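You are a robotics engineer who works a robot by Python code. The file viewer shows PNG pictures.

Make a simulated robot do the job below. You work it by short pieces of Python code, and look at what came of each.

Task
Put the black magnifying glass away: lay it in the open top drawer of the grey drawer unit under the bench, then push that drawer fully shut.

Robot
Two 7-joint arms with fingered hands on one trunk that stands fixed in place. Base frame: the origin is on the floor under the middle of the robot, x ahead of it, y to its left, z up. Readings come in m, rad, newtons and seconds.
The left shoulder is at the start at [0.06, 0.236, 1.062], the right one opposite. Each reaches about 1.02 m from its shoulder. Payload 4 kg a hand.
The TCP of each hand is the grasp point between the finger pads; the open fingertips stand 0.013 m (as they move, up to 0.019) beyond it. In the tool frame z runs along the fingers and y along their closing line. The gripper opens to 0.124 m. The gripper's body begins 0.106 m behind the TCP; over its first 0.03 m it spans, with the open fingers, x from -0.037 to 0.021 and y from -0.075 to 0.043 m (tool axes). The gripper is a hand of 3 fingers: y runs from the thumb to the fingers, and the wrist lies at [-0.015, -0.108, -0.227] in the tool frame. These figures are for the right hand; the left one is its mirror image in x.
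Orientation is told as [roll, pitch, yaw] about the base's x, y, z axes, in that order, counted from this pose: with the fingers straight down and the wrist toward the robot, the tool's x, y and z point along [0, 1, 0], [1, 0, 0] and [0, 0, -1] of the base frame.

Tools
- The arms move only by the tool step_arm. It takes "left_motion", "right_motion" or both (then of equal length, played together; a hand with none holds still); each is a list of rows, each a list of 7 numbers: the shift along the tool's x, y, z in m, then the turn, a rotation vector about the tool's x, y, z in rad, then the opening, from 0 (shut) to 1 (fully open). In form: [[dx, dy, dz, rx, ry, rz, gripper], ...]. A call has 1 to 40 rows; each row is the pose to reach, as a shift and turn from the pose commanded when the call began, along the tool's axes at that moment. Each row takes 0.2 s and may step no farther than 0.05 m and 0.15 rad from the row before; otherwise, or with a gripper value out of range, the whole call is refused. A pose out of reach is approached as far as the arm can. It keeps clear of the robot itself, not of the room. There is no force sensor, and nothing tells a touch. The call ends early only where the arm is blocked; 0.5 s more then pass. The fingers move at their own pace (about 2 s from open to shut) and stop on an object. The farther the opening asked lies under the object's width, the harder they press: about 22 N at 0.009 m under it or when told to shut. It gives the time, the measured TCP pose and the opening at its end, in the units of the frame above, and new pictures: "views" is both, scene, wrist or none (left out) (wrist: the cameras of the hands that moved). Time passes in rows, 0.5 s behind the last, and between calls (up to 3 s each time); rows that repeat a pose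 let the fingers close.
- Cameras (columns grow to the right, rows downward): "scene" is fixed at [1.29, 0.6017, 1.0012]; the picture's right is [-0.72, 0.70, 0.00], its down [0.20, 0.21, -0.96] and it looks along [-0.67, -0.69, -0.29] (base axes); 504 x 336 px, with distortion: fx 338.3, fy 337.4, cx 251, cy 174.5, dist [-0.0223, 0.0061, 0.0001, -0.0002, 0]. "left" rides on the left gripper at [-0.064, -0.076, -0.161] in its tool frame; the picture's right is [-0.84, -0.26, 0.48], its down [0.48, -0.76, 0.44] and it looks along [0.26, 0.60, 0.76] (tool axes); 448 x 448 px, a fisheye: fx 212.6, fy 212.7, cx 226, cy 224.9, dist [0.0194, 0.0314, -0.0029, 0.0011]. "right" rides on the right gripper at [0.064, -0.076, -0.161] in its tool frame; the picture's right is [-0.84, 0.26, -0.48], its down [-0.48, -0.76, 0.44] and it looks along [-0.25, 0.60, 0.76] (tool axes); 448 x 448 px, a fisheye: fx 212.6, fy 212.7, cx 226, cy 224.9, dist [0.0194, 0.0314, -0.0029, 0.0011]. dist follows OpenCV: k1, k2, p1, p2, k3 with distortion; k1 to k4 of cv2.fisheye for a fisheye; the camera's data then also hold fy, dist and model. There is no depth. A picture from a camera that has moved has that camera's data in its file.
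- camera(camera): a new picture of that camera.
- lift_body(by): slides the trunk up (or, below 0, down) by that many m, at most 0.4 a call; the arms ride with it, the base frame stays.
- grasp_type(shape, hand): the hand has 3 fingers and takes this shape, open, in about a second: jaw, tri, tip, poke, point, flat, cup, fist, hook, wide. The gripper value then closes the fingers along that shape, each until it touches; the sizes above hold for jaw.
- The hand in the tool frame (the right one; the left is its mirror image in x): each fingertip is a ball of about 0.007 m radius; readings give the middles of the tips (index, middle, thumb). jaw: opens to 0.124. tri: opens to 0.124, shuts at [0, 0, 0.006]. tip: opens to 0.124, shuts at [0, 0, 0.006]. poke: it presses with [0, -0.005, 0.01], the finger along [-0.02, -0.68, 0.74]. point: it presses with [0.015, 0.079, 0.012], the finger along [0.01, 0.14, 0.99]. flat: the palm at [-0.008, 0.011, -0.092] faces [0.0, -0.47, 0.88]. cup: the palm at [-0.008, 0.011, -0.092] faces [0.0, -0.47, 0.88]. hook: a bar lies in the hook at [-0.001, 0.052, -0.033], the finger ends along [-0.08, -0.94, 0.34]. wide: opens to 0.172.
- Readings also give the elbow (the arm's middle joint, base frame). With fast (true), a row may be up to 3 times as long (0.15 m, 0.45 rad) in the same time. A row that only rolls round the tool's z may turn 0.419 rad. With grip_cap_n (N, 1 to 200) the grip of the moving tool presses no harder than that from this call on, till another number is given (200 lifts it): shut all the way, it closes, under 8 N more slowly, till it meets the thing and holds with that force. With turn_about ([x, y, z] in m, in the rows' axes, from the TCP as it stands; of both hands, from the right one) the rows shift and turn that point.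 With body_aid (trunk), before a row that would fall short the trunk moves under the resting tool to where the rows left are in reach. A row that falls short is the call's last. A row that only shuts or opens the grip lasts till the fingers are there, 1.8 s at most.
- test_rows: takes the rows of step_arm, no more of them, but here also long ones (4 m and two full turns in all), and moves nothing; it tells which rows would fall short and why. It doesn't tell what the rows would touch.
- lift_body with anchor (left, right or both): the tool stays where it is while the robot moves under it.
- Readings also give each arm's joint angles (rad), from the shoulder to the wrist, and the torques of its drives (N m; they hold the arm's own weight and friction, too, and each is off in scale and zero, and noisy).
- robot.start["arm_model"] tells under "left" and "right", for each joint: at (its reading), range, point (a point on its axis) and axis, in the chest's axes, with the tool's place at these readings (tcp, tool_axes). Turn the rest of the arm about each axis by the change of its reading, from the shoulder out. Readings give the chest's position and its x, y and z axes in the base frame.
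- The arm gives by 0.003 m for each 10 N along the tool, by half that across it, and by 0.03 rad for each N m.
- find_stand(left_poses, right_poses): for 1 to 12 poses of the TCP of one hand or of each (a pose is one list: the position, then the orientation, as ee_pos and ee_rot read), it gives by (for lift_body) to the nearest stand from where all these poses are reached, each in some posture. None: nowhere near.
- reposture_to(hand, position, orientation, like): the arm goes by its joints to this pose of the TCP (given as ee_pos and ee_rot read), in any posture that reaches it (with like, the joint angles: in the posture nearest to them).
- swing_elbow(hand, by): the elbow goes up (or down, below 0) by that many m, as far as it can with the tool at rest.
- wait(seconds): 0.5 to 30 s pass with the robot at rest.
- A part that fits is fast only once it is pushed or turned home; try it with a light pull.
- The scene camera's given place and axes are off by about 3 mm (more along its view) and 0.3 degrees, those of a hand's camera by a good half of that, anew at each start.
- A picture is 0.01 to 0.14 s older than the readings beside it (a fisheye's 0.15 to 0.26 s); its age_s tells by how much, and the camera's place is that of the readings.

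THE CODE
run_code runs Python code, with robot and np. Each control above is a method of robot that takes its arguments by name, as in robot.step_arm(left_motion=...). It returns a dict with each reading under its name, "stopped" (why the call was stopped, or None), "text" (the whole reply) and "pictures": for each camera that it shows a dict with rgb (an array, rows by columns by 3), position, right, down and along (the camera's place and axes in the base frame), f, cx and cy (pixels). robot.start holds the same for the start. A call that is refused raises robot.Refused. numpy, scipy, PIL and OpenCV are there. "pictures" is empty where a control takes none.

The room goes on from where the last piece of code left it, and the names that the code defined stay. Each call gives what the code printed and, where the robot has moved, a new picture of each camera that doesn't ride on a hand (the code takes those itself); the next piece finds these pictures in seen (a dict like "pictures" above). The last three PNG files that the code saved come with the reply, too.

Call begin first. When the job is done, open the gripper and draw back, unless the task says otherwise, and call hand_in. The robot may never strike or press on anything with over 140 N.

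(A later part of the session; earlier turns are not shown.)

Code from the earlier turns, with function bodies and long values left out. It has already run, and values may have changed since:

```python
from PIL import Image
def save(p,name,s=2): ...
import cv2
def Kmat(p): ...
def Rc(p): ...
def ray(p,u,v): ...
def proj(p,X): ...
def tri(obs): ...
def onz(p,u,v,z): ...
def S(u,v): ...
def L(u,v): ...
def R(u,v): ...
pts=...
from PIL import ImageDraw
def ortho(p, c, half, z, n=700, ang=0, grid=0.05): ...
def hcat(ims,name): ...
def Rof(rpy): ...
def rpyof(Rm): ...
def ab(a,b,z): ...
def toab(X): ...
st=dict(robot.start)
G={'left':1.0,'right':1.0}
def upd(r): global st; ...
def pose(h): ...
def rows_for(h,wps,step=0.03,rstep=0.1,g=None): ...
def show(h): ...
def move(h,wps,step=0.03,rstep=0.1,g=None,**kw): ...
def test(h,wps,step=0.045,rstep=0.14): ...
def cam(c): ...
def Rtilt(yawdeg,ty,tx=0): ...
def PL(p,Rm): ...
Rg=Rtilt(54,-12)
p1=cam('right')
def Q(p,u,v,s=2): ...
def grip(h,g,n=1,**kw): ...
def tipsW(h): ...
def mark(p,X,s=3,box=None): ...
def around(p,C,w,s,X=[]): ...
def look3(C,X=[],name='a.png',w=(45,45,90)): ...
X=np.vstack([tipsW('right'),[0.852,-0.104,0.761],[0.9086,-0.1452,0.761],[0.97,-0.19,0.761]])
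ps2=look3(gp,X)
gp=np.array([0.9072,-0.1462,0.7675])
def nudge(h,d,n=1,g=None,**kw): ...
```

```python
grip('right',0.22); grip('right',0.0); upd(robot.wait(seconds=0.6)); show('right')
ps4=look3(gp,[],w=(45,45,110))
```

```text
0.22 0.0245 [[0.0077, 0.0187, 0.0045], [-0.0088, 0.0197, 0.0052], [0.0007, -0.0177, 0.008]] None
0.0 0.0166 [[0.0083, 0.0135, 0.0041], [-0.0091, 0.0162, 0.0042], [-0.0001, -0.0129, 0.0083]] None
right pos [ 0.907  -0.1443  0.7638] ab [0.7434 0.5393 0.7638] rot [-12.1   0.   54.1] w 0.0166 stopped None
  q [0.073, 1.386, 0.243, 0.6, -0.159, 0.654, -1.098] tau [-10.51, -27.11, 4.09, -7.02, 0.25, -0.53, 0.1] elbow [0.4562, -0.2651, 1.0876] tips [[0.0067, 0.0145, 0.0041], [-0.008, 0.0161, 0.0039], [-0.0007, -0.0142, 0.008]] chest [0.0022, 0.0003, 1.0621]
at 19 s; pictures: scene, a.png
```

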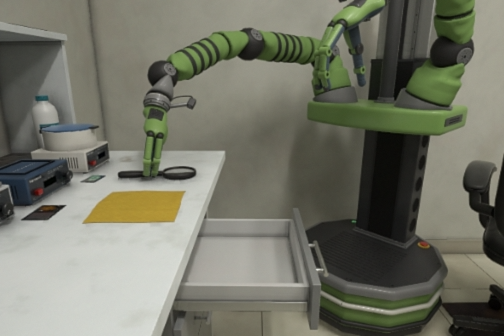

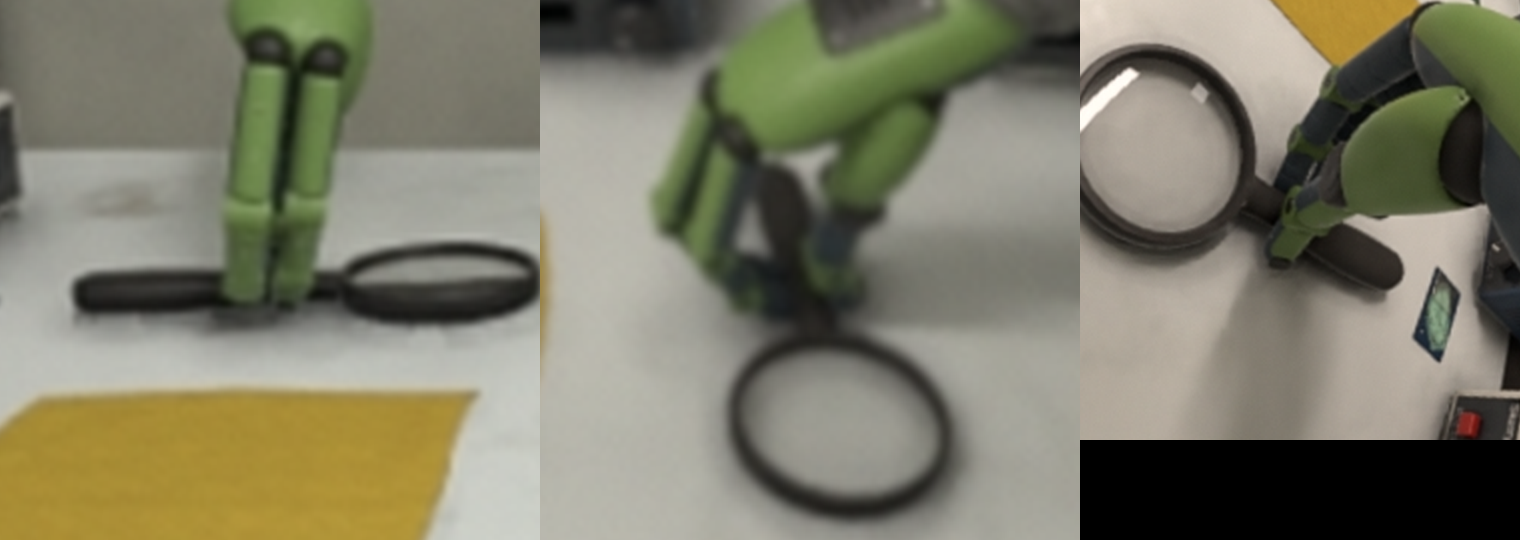

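```python
gpose=pose('right')
nudge('right',[0,0,0.015],n=5)
upd(robot.wait(seconds=1.0))
ps5=look3(gp,[],w=(45,45,110))
hcat([mark(ps4['right'],[],3,(60,170,330,400)),mark(ps5['right'],[],3,(60,170,330,400))],'b.png')
```

```text
right pos [ 0.9069 -0.1437  0.7804] ab [0.7429 0.5397 0.7804] rot [-12.1   0.   54.1] w 0.0149 stopped None
  q [0.065, 1.36, 0.239, 0.616, -0.161, 0.663, -1.086] tau [-11.36, -28.69, 4.35, -7.4, 0.35, -0.69, 0.18] elbow [0.4576, -0.2667, 1.1] tips [[0.0077, 0.0142, 0.0039], [-0.0085, 0.016, 0.005], [-0.0004, -0.0129, 0.0079]] chest [0.0023, 0.0003, 1.0621]
at 21 s; pictures: scene, a.png, b.png
```

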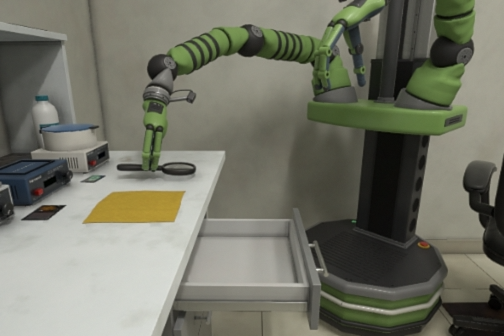

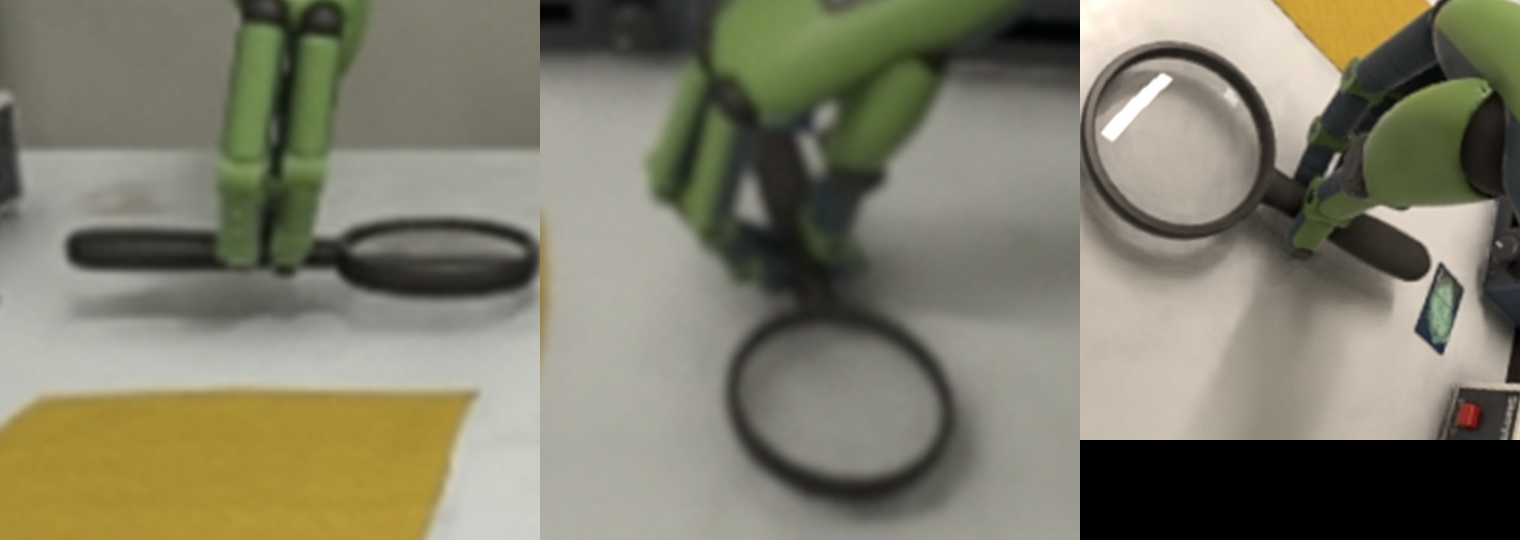

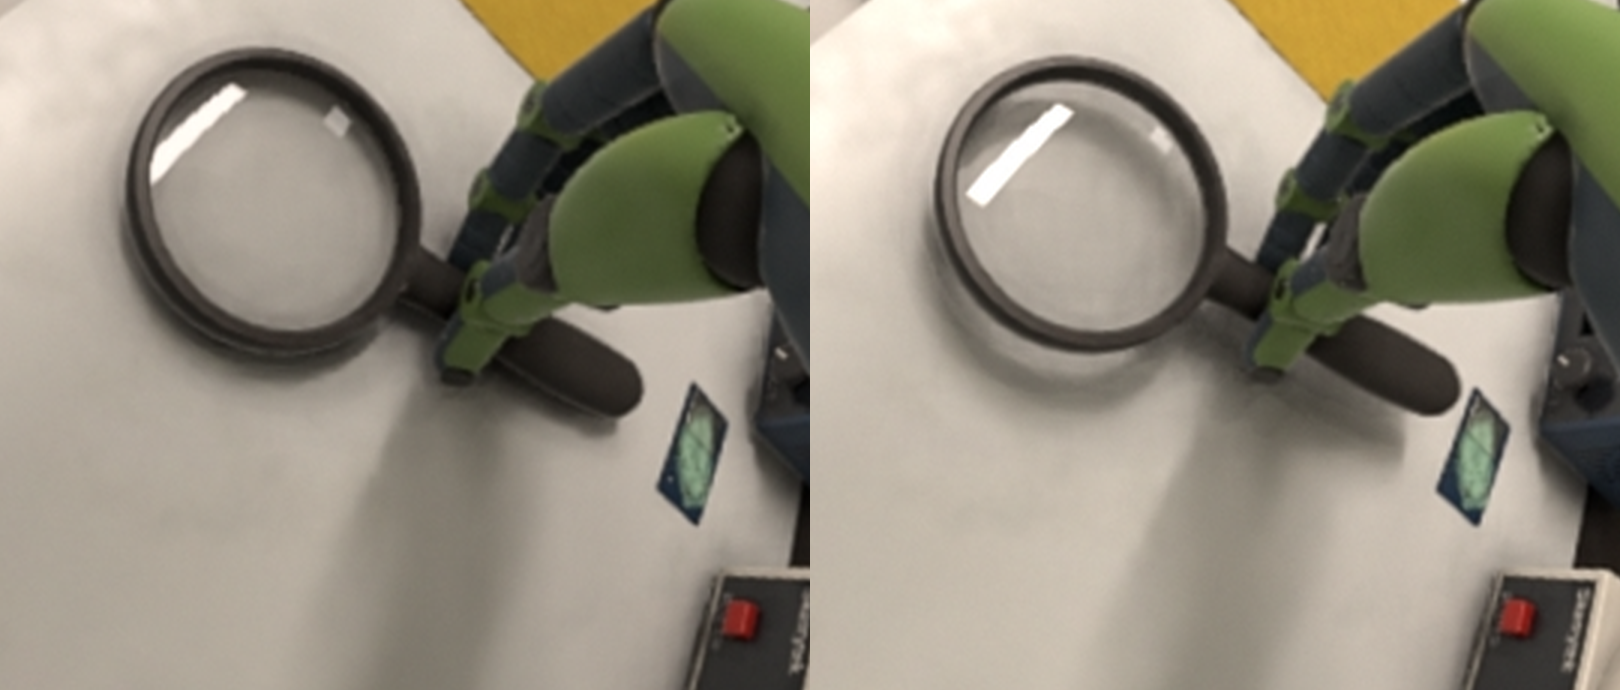

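```python
print('chair wheel',onz(*S(1370,1000),0.0),'armrest',onz(*S(1440,490),0.65), onz(*S(1440,490),0.7))
print('chair2',tri([R(105,195),Q(p1,385,238)]))
print('base edge',onz(*S(1335,810),0.25),onz(*S(1170,870),0.25),onz(*S(930,700),0.25))
print('chest',onz(*S(925,312),0.87),onz(*S(1320,360),0.87))
Rl=Rof([0,0,np.radians(-40)])
test('left',[([0.58,0.44,1.0],Rl)])
for y in [-45,-30,-15,0]:
    Rd=Rtilt(y,-12)
    print(y)
    test('right',[(gp+[0,0,0.04],Rg),(ab(0.48,0.49,0.80),Rd),(ab(0.48,0.49,0.515),Rd)])
    print(robot.find_stand(right_poses=[PL(ab(0.48,0.49,0.80),Rd),PL(ab(0.48,0.49,0.50),Rd)])['text'])
pp=cam('right')
hcat([mark(ps5['right'],[],3,(60,170,330,400)),mark(pp,[],3,(60,170,330,400))],'b.png')
```

```text
chair wheel [-0.0707  0.3889  0.    ] armrest [-0.302   0.3059  0.65  ] [-0.0753  0.348   0.7   ]
chair2 (array([ 1.8158,  1.3486, -0.1688]), [0.0219, 0.0219])
base edge [-0.0791  0.3031  0.25  ] [0.2039 0.2053 0.25  ] [ 0.042  -0.2686  0.25  ]
chest [ 0.0562 -0.3053  0.87  ] [0.2014 0.2789 0.87  ]
every row is in reach
left fingertips at the last pose, as now bent (base frame): [[0.627, 0.39, 0.996], [0.638, 0.403, 0.996], [0.526, 0.485, 0.999]]
-45
every row is in reach
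right fingertips at the last pose, as now bent (base frame): [[0.702, 0.003, 0.511], [0.691, -0.01, 0.513], [0.677, 0.017, 0.509]]
by: -0.2
-30
every row is in reach
right fingertips at the last pose, as now bent (base frame): [[0.703, 0.007, 0.511], [0.696, -0.008, 0.513], [0.675, 0.014, 0.509]]
by: -0.2
-15
every row is in reach
right fingertips at the last pose, as now bent (base frame): [[0.702, 0.011, 0.511], [0.7, -0.005, 0.513], [0.674, 0.01, 0.509]]
by: -0.2
0
every row is in reach
right fingertips at the last pose, as now bent (base frame): [[0.701, 0.015, 0.511], [0.703, -0.002, 0.513], [0.674, 0.007, 0.509]]
by: -0.2
at 21 s; pictures: scene, b.png
```

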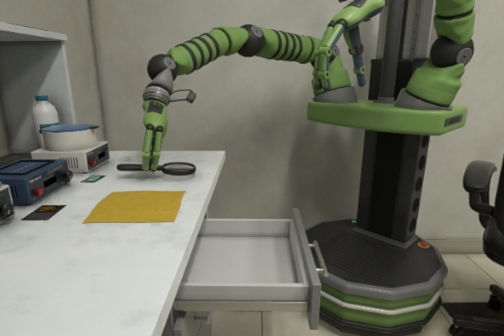

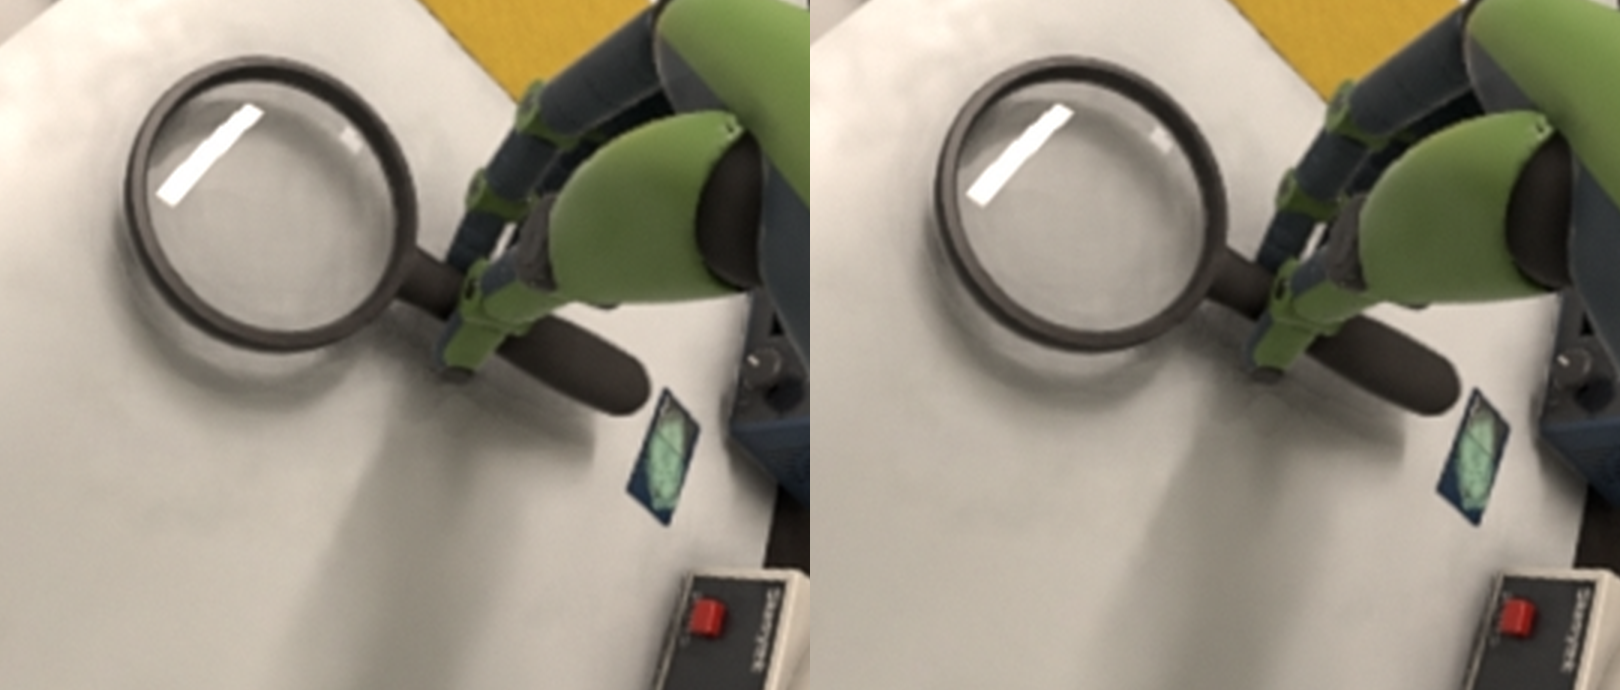

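```python
Rl=Rof(np.radians([0,35,10]))
test('left',[([0.52,0.33,1.0],Rl)])
r=move('left',[([0.52,0.33,1.0],Rl)])
p6=cam('left'); save(p6,'l.png')
pp=cam('right')
hcat([mark(ps5['right'],[],3,(60,170,330,400)),mark(pp,[],3,(60,170,330,400))],'b.png')
```

```text
every row is in reach
left fingertips at the last pose, as now bent (base frame): [[0.573, 0.332, 0.957], [0.57, 0.348, 0.957], [0.462, 0.32, 1.039]]
left pos [0.5177 0.3303 1.0001] ab [0.1325 0.5996 1.0001] rot [ 0.1 35.  10.1] w 0.1236 stopped None
  q [-0.485, 0.372, -0.719, 1.798, -0.126, 0.953, 0.049] tau [-5.5, -9.16, 0.52, -11.06, 0.0, -0.33, 0.12] elbow [0.2256, 0.3081, 1.4201] tips [[-0.008, 0.0694, 0.0045], [0.0095, 0.0693, 0.0045], [-0.0003, -0.0695, 0.0024]] chest [0.0021, 0.0005, 1.0621]
at 24 s; pictures: scene, l.png, b.png
```

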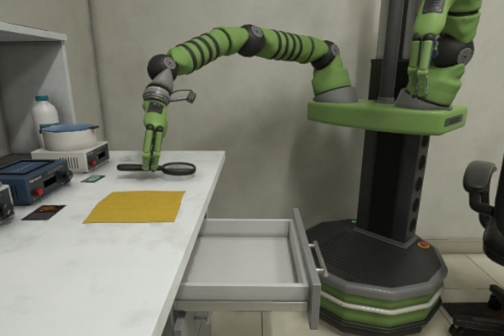

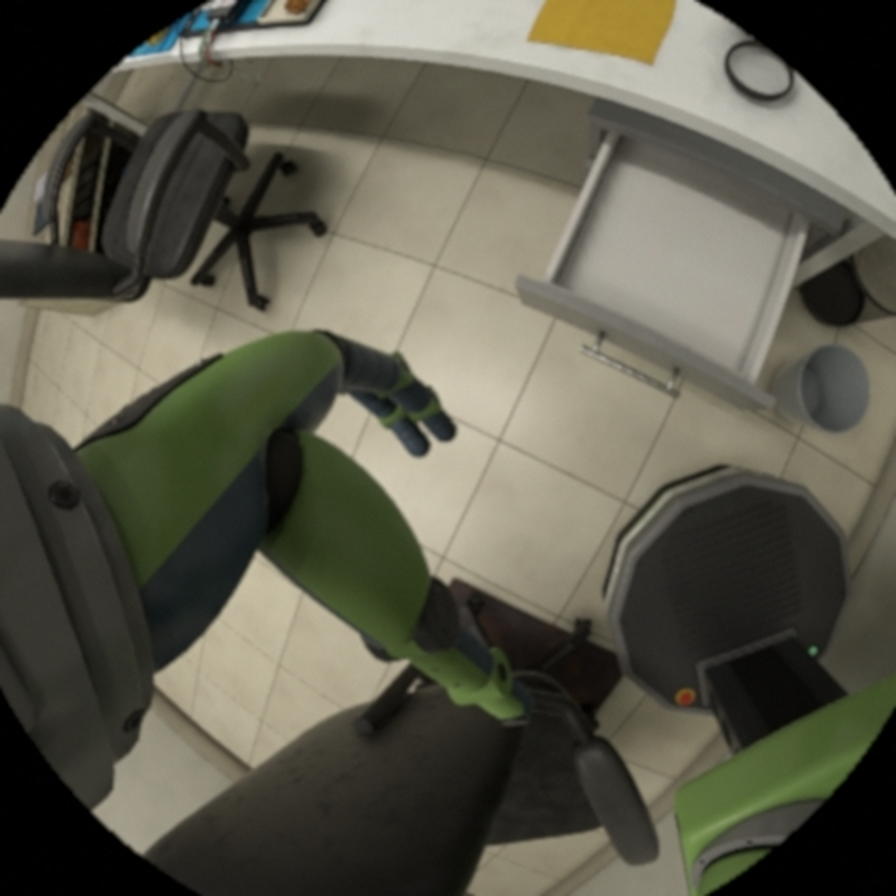

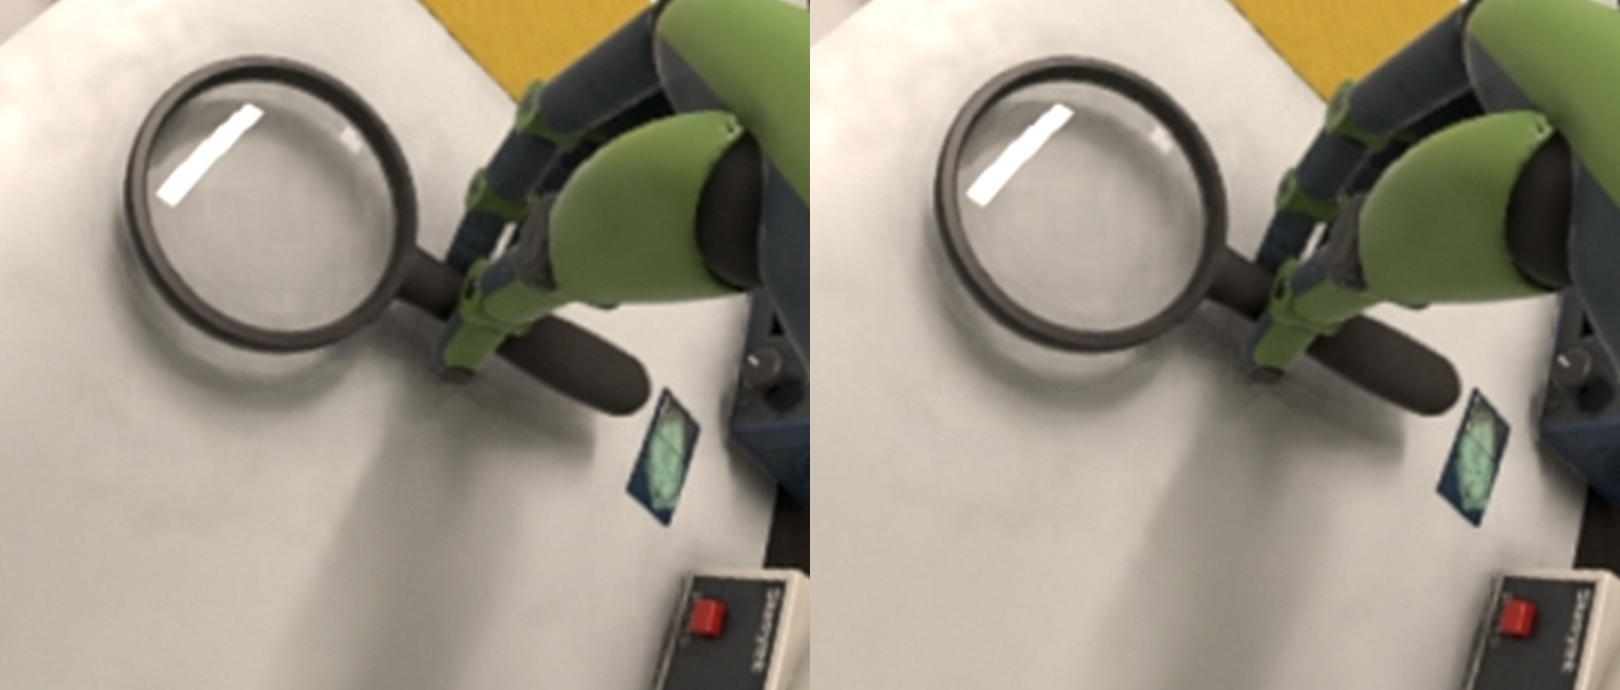

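```python
print('armrest near',tri([S(1425,555),Q(p6,593,745)]))
print('armrest far',tri([S(1455,490),Q(p6,642,856)]))
print('chest corner',tri([S(1320,362),Q(p6,680,792)]), tri([S(1400,322),Q(p6,680,792)]))
print('estop',tri([S(1271,735),Q(p6,685,697)]))
for z in [0.6,0.8,1.0,1.1]:
    print(z,[onz(*Q(p6,*uv),z) for uv in [(520,735),(495,820),(470,890),(360,705),(250,770),(150,852)]])
hcat([ortho(p6,[0.70,0.03],0.35,z,800,ang=-np.pi/4) for z in (0.55,0.575)],'b.png')
for k,o in {'front_near_top':Q(p6,519,279),'handle_near':Q(p6,584,349),'handle_far':Q(p6,677,392),'rim_near_front':Q(p6,548,281)}.items():
    X,e=tri(pts[k]+[o]);print(k,toab(X),e)
X,e=tri(pts['floor_far_front']);print(toab(X))
```

```text
armrest near (array([0.0784, 0.368 , 0.6588]), [0.0075, 0.0075])
armrest far (array([-0.2119,  0.3353,  0.6709]), [0.0039, 0.0039])
chest corner (array([0.1751, 0.2643, 0.8622]), [0.0072, 0.0072]) (array([0.2022, 0.2995, 0.8998]), [0.043, 0.043])
estop (array([-0.1944,  0.1743,  0.2677]), [0.0027, 0.0027])
0.6 [array([0.0801, 0.4835, 0.6   ]), array([-0.1375,  0.5963,  0.6   ]), array([-0.4039,  0.7399,  0.6   ]), array([0.1838, 0.7548, 0.6   ]), array([-0.0039,  1.1807,  0.6   ]), array([-0.6185,  2.2836,  0.6   ])]
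0.8 [array([0.2467, 0.4103, 0.8   ]), array([0.1047, 0.4838, 0.8   ]), array([-0.069 ,  0.5774,  0.8   ]), array([0.3142, 0.5872, 0.8   ]), array([0.1918, 0.8649, 0.8   ]), array([-0.209 ,  1.5842,  0.8   ])]
1.0 [array([0.4132, 0.337 , 1.    ]), array([0.347 , 0.3713, 1.    ]), array([0.2659, 0.415 , 1.    ]), array([0.4447, 0.4196, 1.    ]), array([0.3876, 0.5492, 1.    ]), array([0.2006, 0.8848, 1.    ])]
1.1 [array([0.4965, 0.3004, 1.1   ]), array([0.4681, 0.3151, 1.1   ]), array([0.4333, 0.3338, 1.1   ]), array([0.51  , 0.3358, 1.1   ]), array([0.4855, 0.3913, 1.1   ]), array([0.4053, 0.5352, 1.1   ])]
front_near_top [0.3584 0.7238 0.5731] [0.0019, 0.0025, 0.0037, 0.0005]
handle_near [0.3108 0.6006 0.5155] [0.0031, 0.0026, 0.0053, 0.0016]
handle_far [0.3132 0.4373 0.5206] [0.0042, 0.0021, 0.0047, 0.0046]
rim_near_front [0.3776 0.6884 0.5492] [0.0072, 0.0005, 0.0055, 0.0015]
[0.3865 0.3691 0.5027]
at 24 s; pictures: b.png
```

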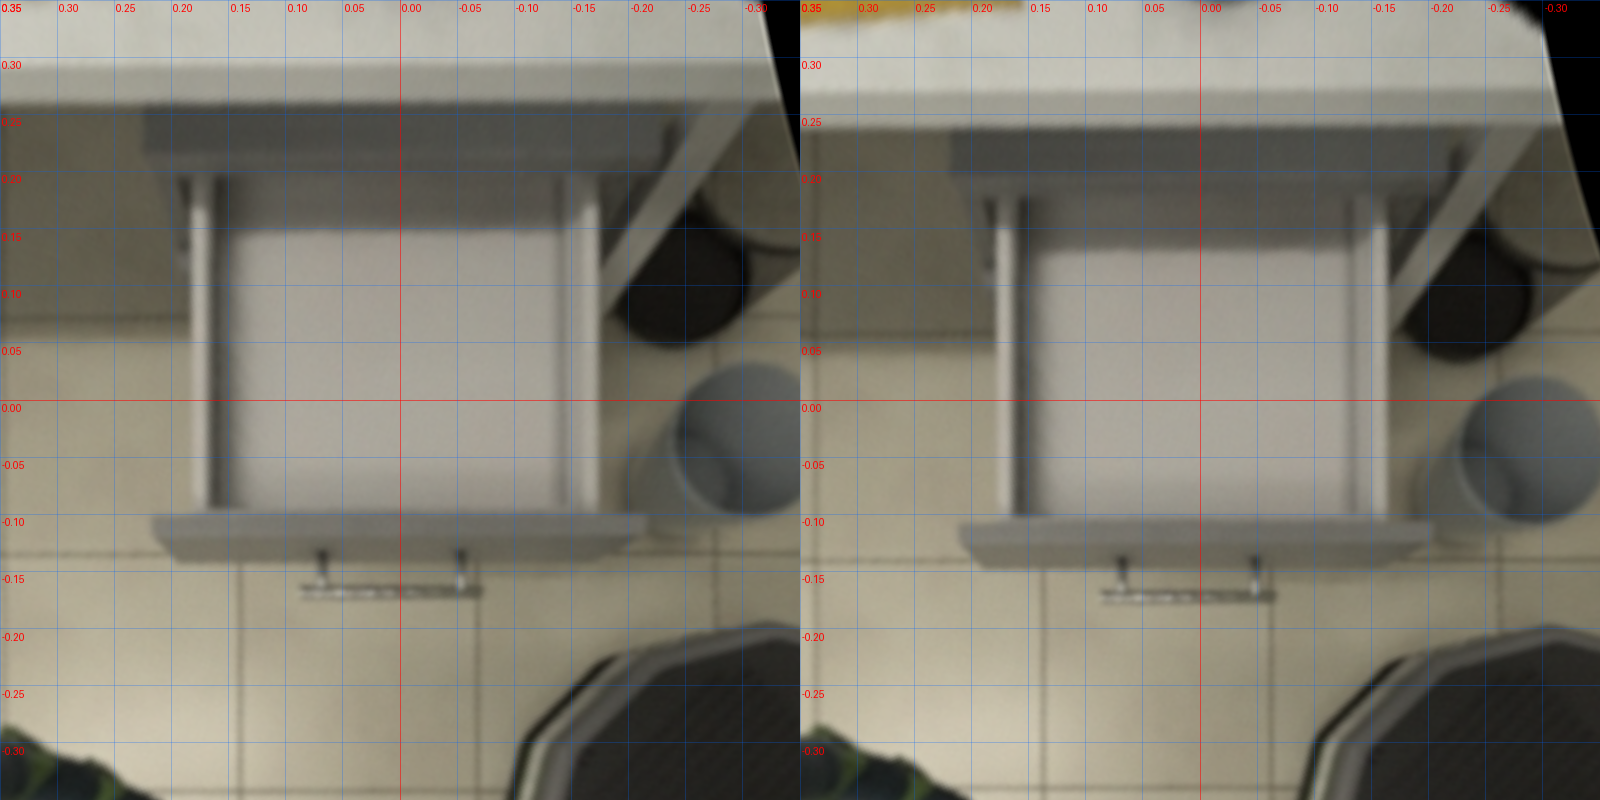

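```python
p,_=pose('right')
Rd=Rtilt(-45,-12)
wps=[(p+[0,0,0.025],Rg),(ab(0.67,0.50,0.805),Rtilt(0,-12))]
r=move('right',wps,step=0.008,rstep=0.04)
pp=cam('right')
r=move('right',[(ab(0.49,0.50,0.805),Rd)],step=0.01,rstep=0.04)
p7=cam('right'); save(p7,'r.png')
hcat([mark(ps5['right'],[],2,(60,170,330,400)),mark(pp,[],2,(60,170,330,400)),mark(p7,[],2,(60,170,330,400))],'b.png')
```

```text
right pos [ 0.8285 -0.1216  0.8049] ab [0.6718 0.4999 0.8049] rot [-12.3   0.1  -0.2] w 0.015 stopped None
  q [-0.592, 1.25, -0.77, 1.222, 0.019, 0.314, 0.267] tau [-10.0, -24.86, -3.72, -7.71, -0.09, -0.81, 0.16] elbow [0.3951, -0.0913, 1.2212] tips [[0.0065, 0.0136, 0.0044], [-0.0084, 0.0159, 0.004], [-0.001, -0.013, 0.0083]] chest [0.0027, 0.0013, 1.0611]
right pos [0.6996 0.0088 0.8076] ab [0.4885 0.5009 0.8076] rot [-12.    0.6 -45.1] w 0.0184 stopped None
  q [-1.023, 1.546, -1.136, 1.204, 0.265, 0.941, 1.112] tau [-7.5, -24.53, -7.75, -5.13, -0.74, -0.12, 0.1] elbow [0.2954, 0.067, 1.1682] tips [[0.0065, 0.0136, 0.0044], [-0.0084, 0.0159, 0.004], [-0.0011, -0.0124, 0.0085]] chest [0.0023, 0.0, 1.0623]
at 35 s; pictures: scene, r.png, b.png
```

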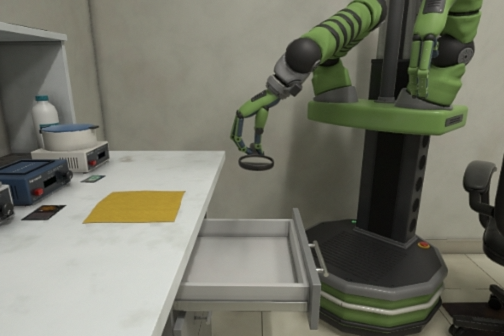

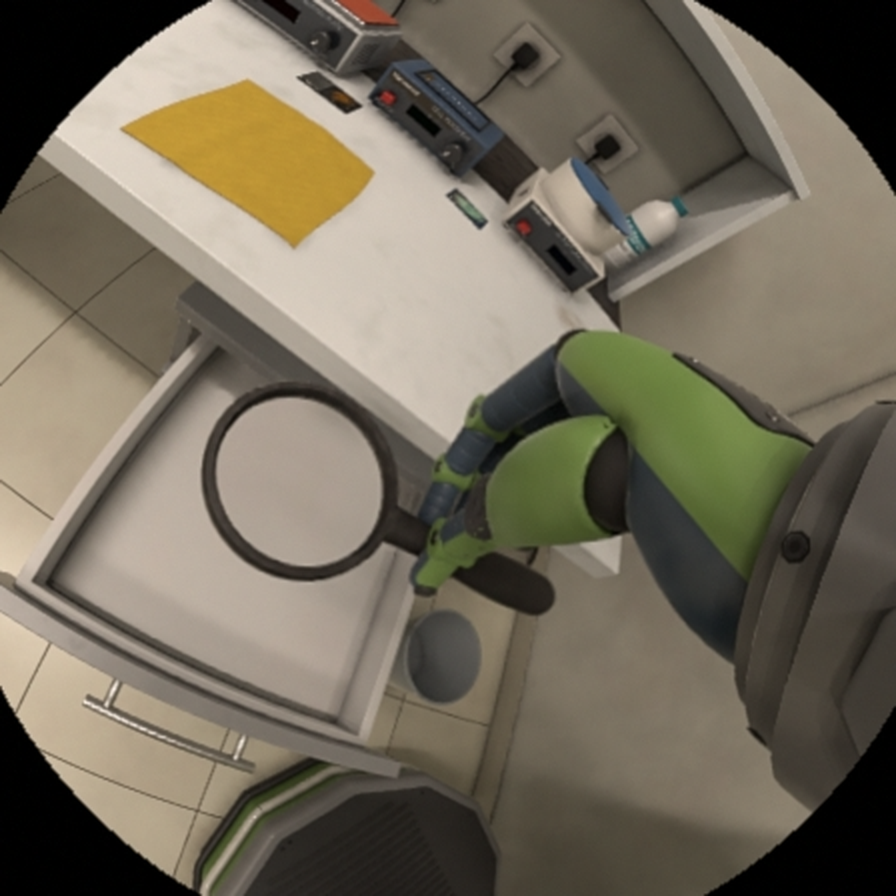

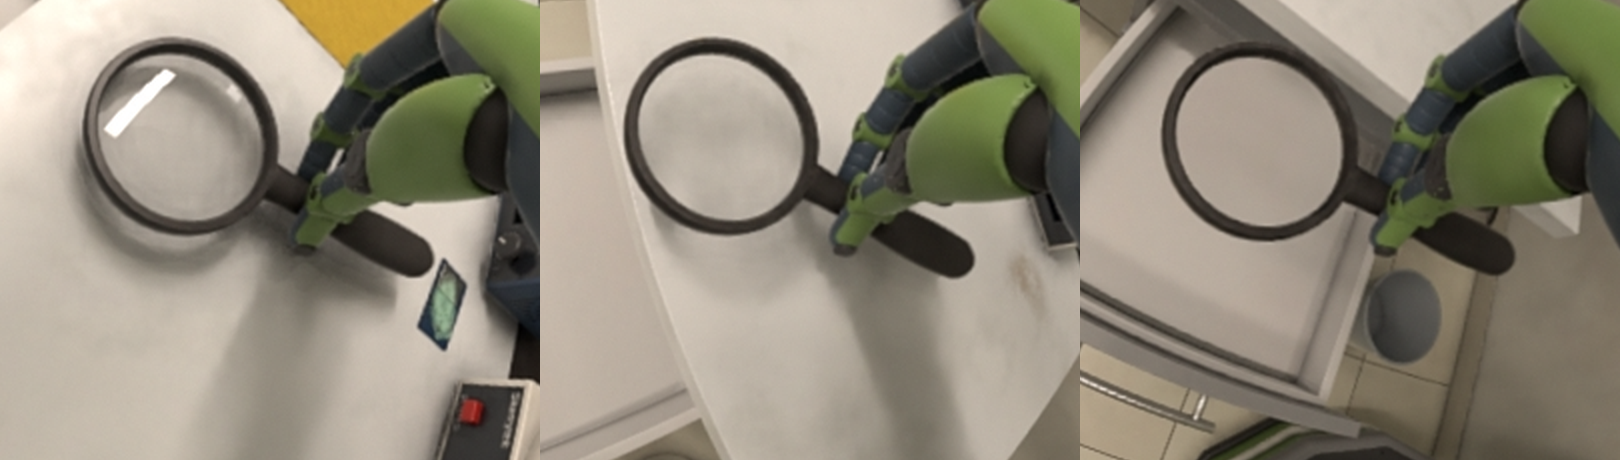

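```python
upd(robot.lift_body(by=-0.1)); show('right')
test('right',[(ab(0.49,0.50,0.58),Rd),(ab(0.49,0.50,0.49),Rd)])
r=move('right',[(ab(0.49,0.50,0.58),Rd)],step=0.012,rstep=0.04)
ps8={c:cam(c) for c in ['scene','left','right']}
save(ps8['right'],'r.png');save(ps8['left'],'l.png')
mark(ps8['scene'],[],6,(150,120,360,336)).save('a.png')
```

```text
right pos [0.6985 0.0085 0.7095] ab [0.4879 0.4999 0.7095] rot [-12.    0.6 -45.1] w 0.0184 stopped None
  q [-1.025, 1.546, -1.14, 1.206, 0.269, 0.941, 1.11] tau [-7.4, -24.3, -7.49, -5.28, -0.74, -0.29, 0.17] elbow [0.2944, 0.0693, 1.0656] tips [[0.0065, 0.0136, 0.0044], [-0.0084, 0.0159, 0.004], [-0.0011, -0.0124, 0.0085]] chest [0.003, 0.0008, 0.9619]
every row is in reach
right fingertips at the last pose, as now bent (base frame): [[0.716, 0.002, 0.483], [0.706, -0.011, 0.486], [0.691, 0.015, 0.479]]
right pos [0.7013 0.0078 0.5797] ab [0.4904 0.5014 0.5797] rot [-11.7   0.  -45. ] w 0.0151 stopped None
  q [-0.935, 1.738, -1.086, 1.112, 0.29, 0.838, 1.229] tau [-7.92, -25.52, -7.19, -4.24, -0.62, -0.22, 0.15] elbow [0.3179, 0.068, 0.9832] tips [[0.0065, 0.0136, 0.0044], [-0.0084, 0.0159, 0.004], [-0.0013, -0.0131, 0.0083]] chest [0.0032, 0.0008, 0.962]
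at 40 s; pictures: scene, r.png, l.png, a.png
```

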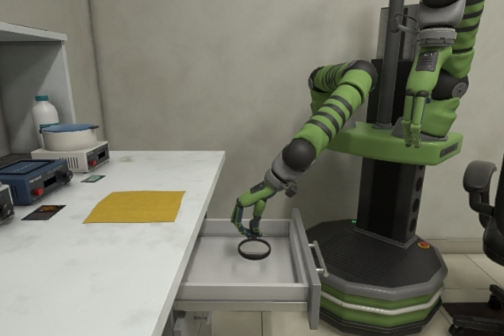

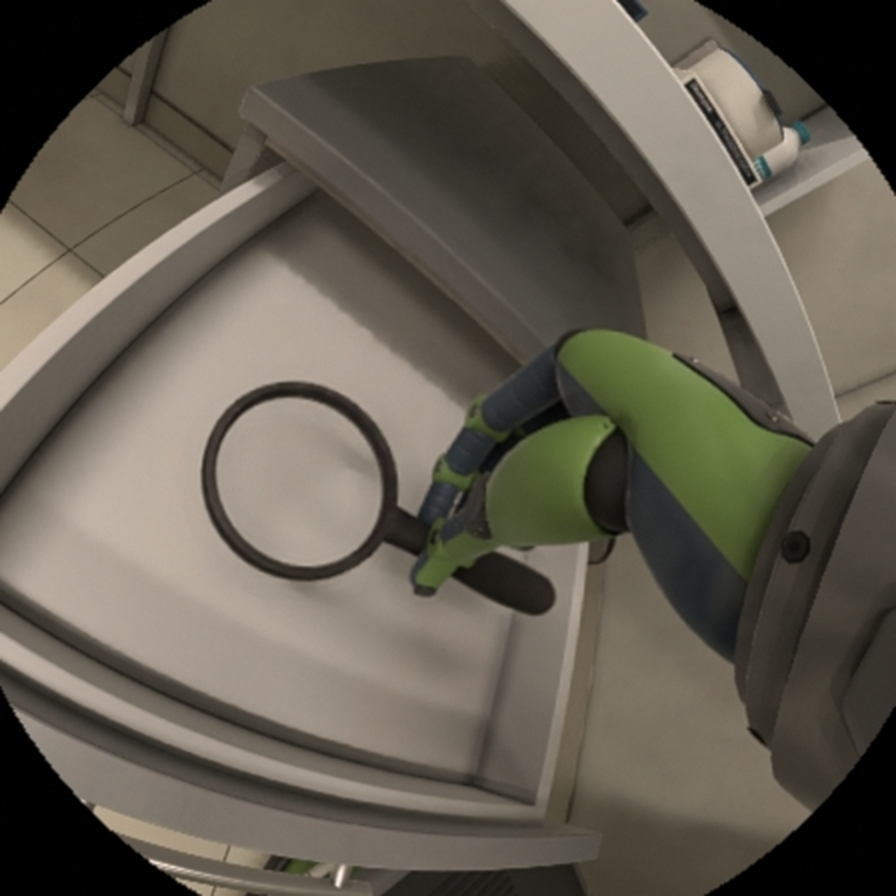

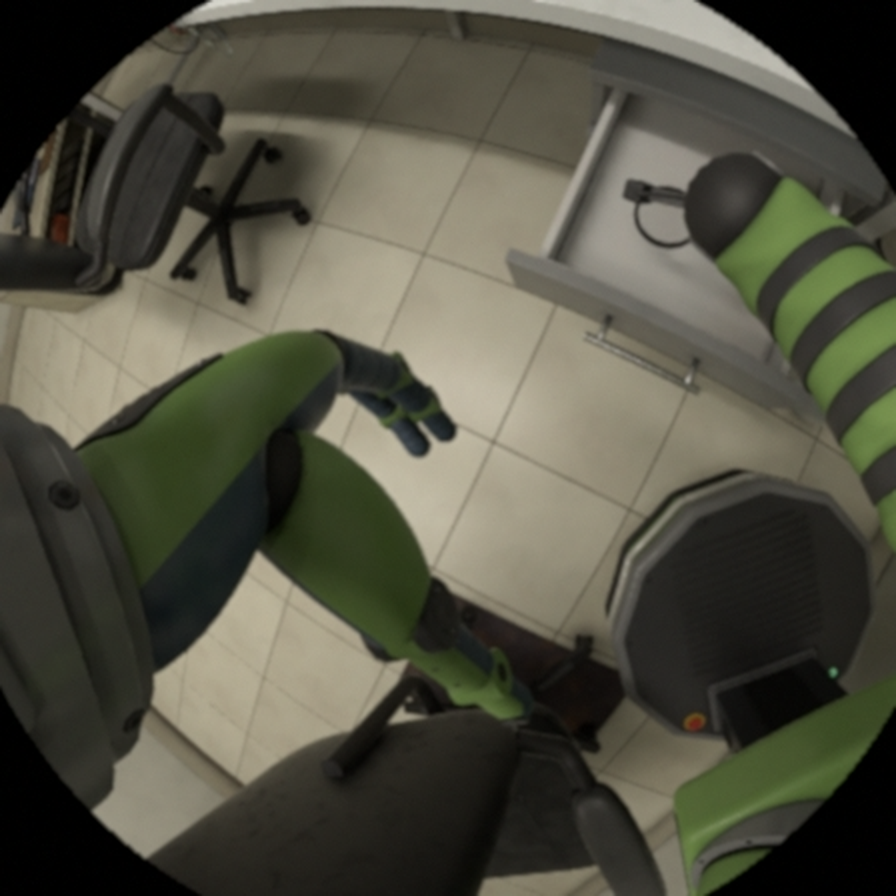

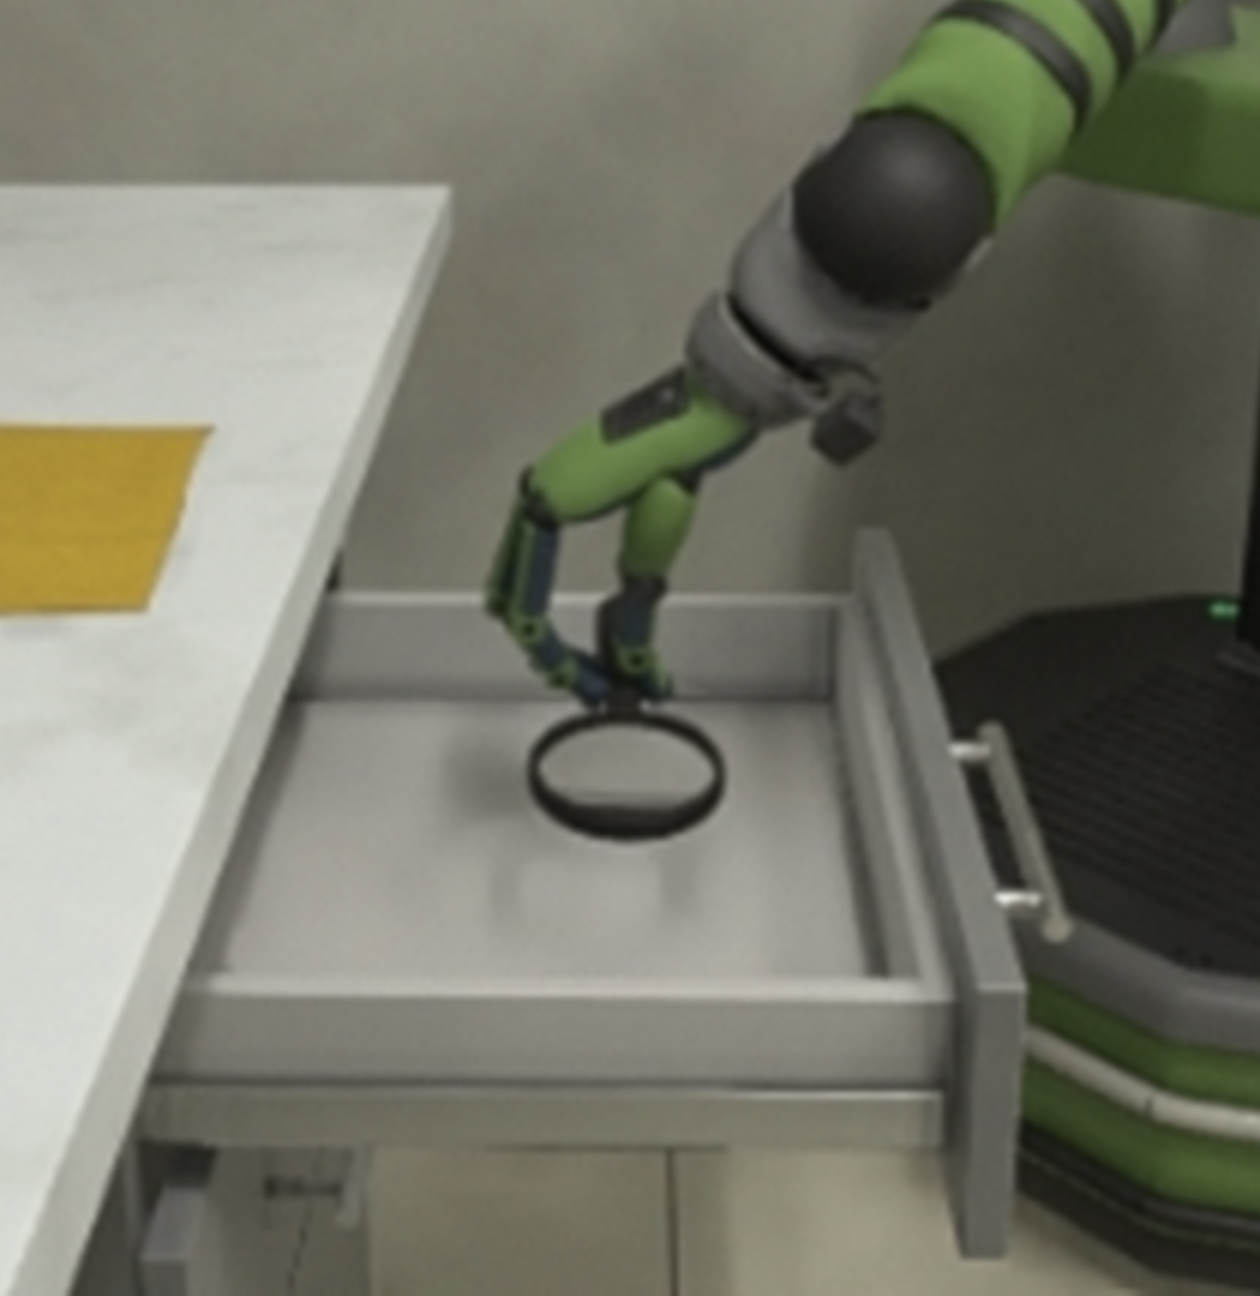

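```python
p8=ps8['right']
def S8(u,v):return (ps8['scene'],150+(u+.5)/6-.5,120+(v+.5)/6-.5)
for k,o in {'floor_far_front':[S8(831,697),Q(p8,474,783),Q(p7,336,720)],
 'floor_far_front2':[S8(831,697),Q(p8,474,783)],
 'rim_far_front_in':[S8(838,604),Q(p8,536,803),Q(p7,359,735)],
 'unit top left corner':[Q(p8,253,87),Q(p7,179,297),Q(ps8['left'],592,70),Q(p6,592,113)],
 'panel far top out':[S8(884,527),Q(p8,598,858),Q(p7,399,777)],
 'handle near end':[S8(1058,930),Q(p7,85,700),Q(ps8['left'],586,336)],
 'handle far end':[S8(990,730),Q(p7,254,768),Q(ps8['left'],697,389)],
 'backrest top corner':[Q(p6,520,730),Q(ps8['left'],515,730)],
 }.items():
    X,e=tri(o);print(k,X,toab(X),e)
```

```text
floor_far_front [ 0.5275 -0.0175  0.4991] [0.3854 0.3606 0.4991] [0.005, 0.0039, 0.004]
floor_far_front2 [ 0.5389 -0.0062  0.5094] [0.3854 0.3767 0.5094] [0.0028, 0.0028]
rim_far_front_in [ 0.5226 -0.0182  0.5508] [0.3824 0.3567 0.5508] [0.0047, 0.0044, 0.0021]
unit top left corner [0.9752 0.0505 0.5961] [0.6539 0.7253 0.5961] [0.002, 0.0017, 0.0036, 0.0033]
panel far top out [ 0.4689 -0.0297  0.5748] [0.3525 0.3105 0.5748] [0.0043, 0.0038, 0.0021]
handle near end [0.6444 0.2051 0.5158] [0.3106 0.6007 0.5158] [0.0021, 0.003, 0.001]
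handle far end [0.5305 0.0886 0.522 ] [0.3124 0.4378 0.522 ] [0.0023, 0.0044, 0.003]
backrest top corner [-0.3837  0.6996 -0.0339] [-0.766   0.2233 -0.0339] [0.0317, 0.0317]
at 40 s; pictures: none, as the robot has not moved
```

```python
r=move('right',[(ab(0.49,0.50,0.526),Rd)],step=0.007)
ims=[];ims2=[]
def snap():
    a=cam('right');b=cam('scene')
    ims.append(mark(a,[],2,(80,170,300,330)));ims2.append(mark(b,[],6,(215,215,288,290)))
snap()
for i in range(2):
    nudge('right',[0,0,-0.004],n=2);snap()
hcat(ims,'a.png');hcat(ims2,'b.png')
```

```text
right pos [0.7012 0.0057 0.525 ] ab [0.4918 0.4999 0.525 ] rot [-12.   -0.5 -45.1] w 0.015 stopped None
  q [-0.887, 1.836, -1.082, 1.021, 0.286, 0.829, 1.293] tau [-8.17, -25.65, -6.74, -3.39, -0.57, -0.12, 0.16] elbow [0.3253, 0.0606, 0.9411] tips [[0.0065, 0.0136, 0.0044], [-0.0084, 0.0159, 0.004], [-0.0013, -0.0131, 0.0083]] chest [0.0032, 0.0008, 0.962]
right pos [0.6992 0.0061 0.5199] ab [0.4901 0.4987 0.5199] rot [-12.   -0.5 -45.1] w 0.015 stopped None
  q [-0.885, 1.841, -1.08, 1.018, 0.288, 0.826, 1.297] tau [-7.85, -25.91, -6.93, -4.06, -0.66, -0.16, 0.17] elbow [0.3272, 0.0589, 0.936] tips [[0.0065, 0.0136, 0.0044], [-0.0084, 0.0159, 0.004], [-0.0013, -0.0131, 0.0083]] chest [0.0032, 0.0008, 0.962]
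right pos [0.7019 0.0071 0.5166] ab [0.4913 0.5013 0.5166] rot [-12.   -0.5 -45.1] w 0.015 stopped None
  q [-0.876, 1.852, -1.082, 1.002, 0.286, 0.831, 1.302] tau [-8.15, -26.14, -6.87, -3.8, -0.6, -0.1, 0.15] elbow [0.3277, 0.058, 0.9334] tips [[0.0065, 0.0136, 0.0044], [-0.0084, 0.0159, 0.004], [-0.0013, -0.0131, 0.0083]] chest [0.0032, 0.0008, 0.962]
at 43 s; pictures: scene, a.png, b.png
```

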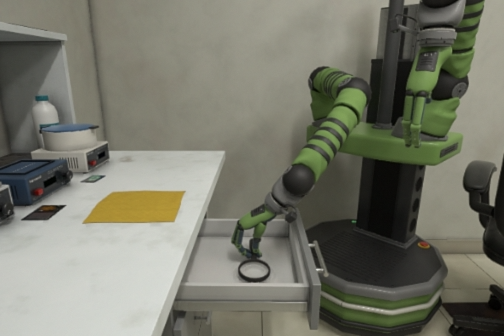

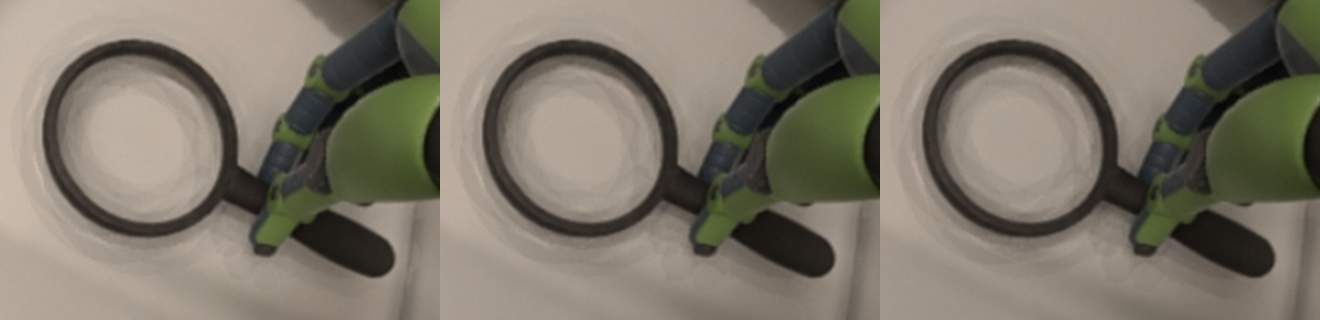

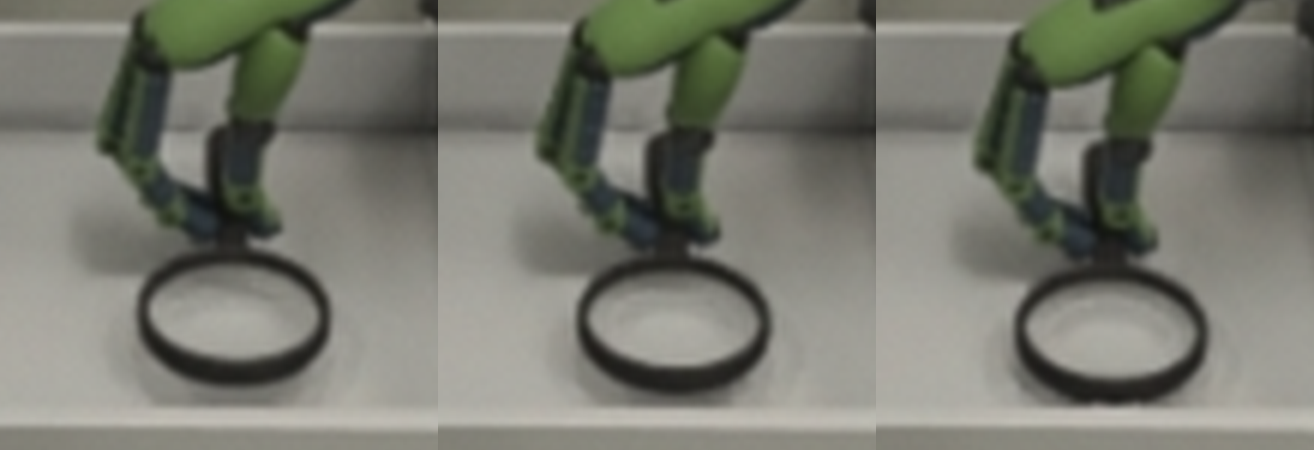

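```python
def lensc(p):
    g=p['rgb'].astype(float).mean(2)[180:300,92:205]
    m=(g<0.5*np.median(g)); v,u=np.nonzero(m)
    k=(u<85); (c,ax,an)=cv2.fitEllipse(np.c_[u[k],v[k]].astype(np.float32)); return np.r_[c,ax]
ims=[];ims2=[];snap()
c0=lensc(cam('right'));print(c0)
for i in range(3):
    nudge('right',[0,0,-0.003],n=2);snap()
    c=lensc(cam('right'));print(c-c0)
    if np.abs(c-c0)[:2].max()>0.7 or st['right_joint torques'][1]>-23.5:break
hcat(ims,'a.png');hcat(ims2,'b.png')
```

```text
[56.9865 59.2544 86.1658 94.609 ]
right pos [0.6994 0.0061 0.5134] ab [0.4902 0.4989 0.5134] rot [-12.   -0.5 -45.1] w 0.0149 stopped None
  q [-0.874, 1.855, -1.08, 1.002, 0.286, 0.827, 1.306] tau [-7.81, -25.82, -7.16, -3.94, -0.72, 0.04, 0.16] elbow [0.331, 0.063, 0.9313] tips [[0.0065, 0.0136, 0.0044], [-0.0084, 0.0159, 0.004], [-0.0009, -0.0132, 0.0072]] chest [0.0032, 0.0008, 0.962]
[-0.2844  1.2711  0.5419  0.1639]
at 44 s; pictures: scene, a.png, b.png
```

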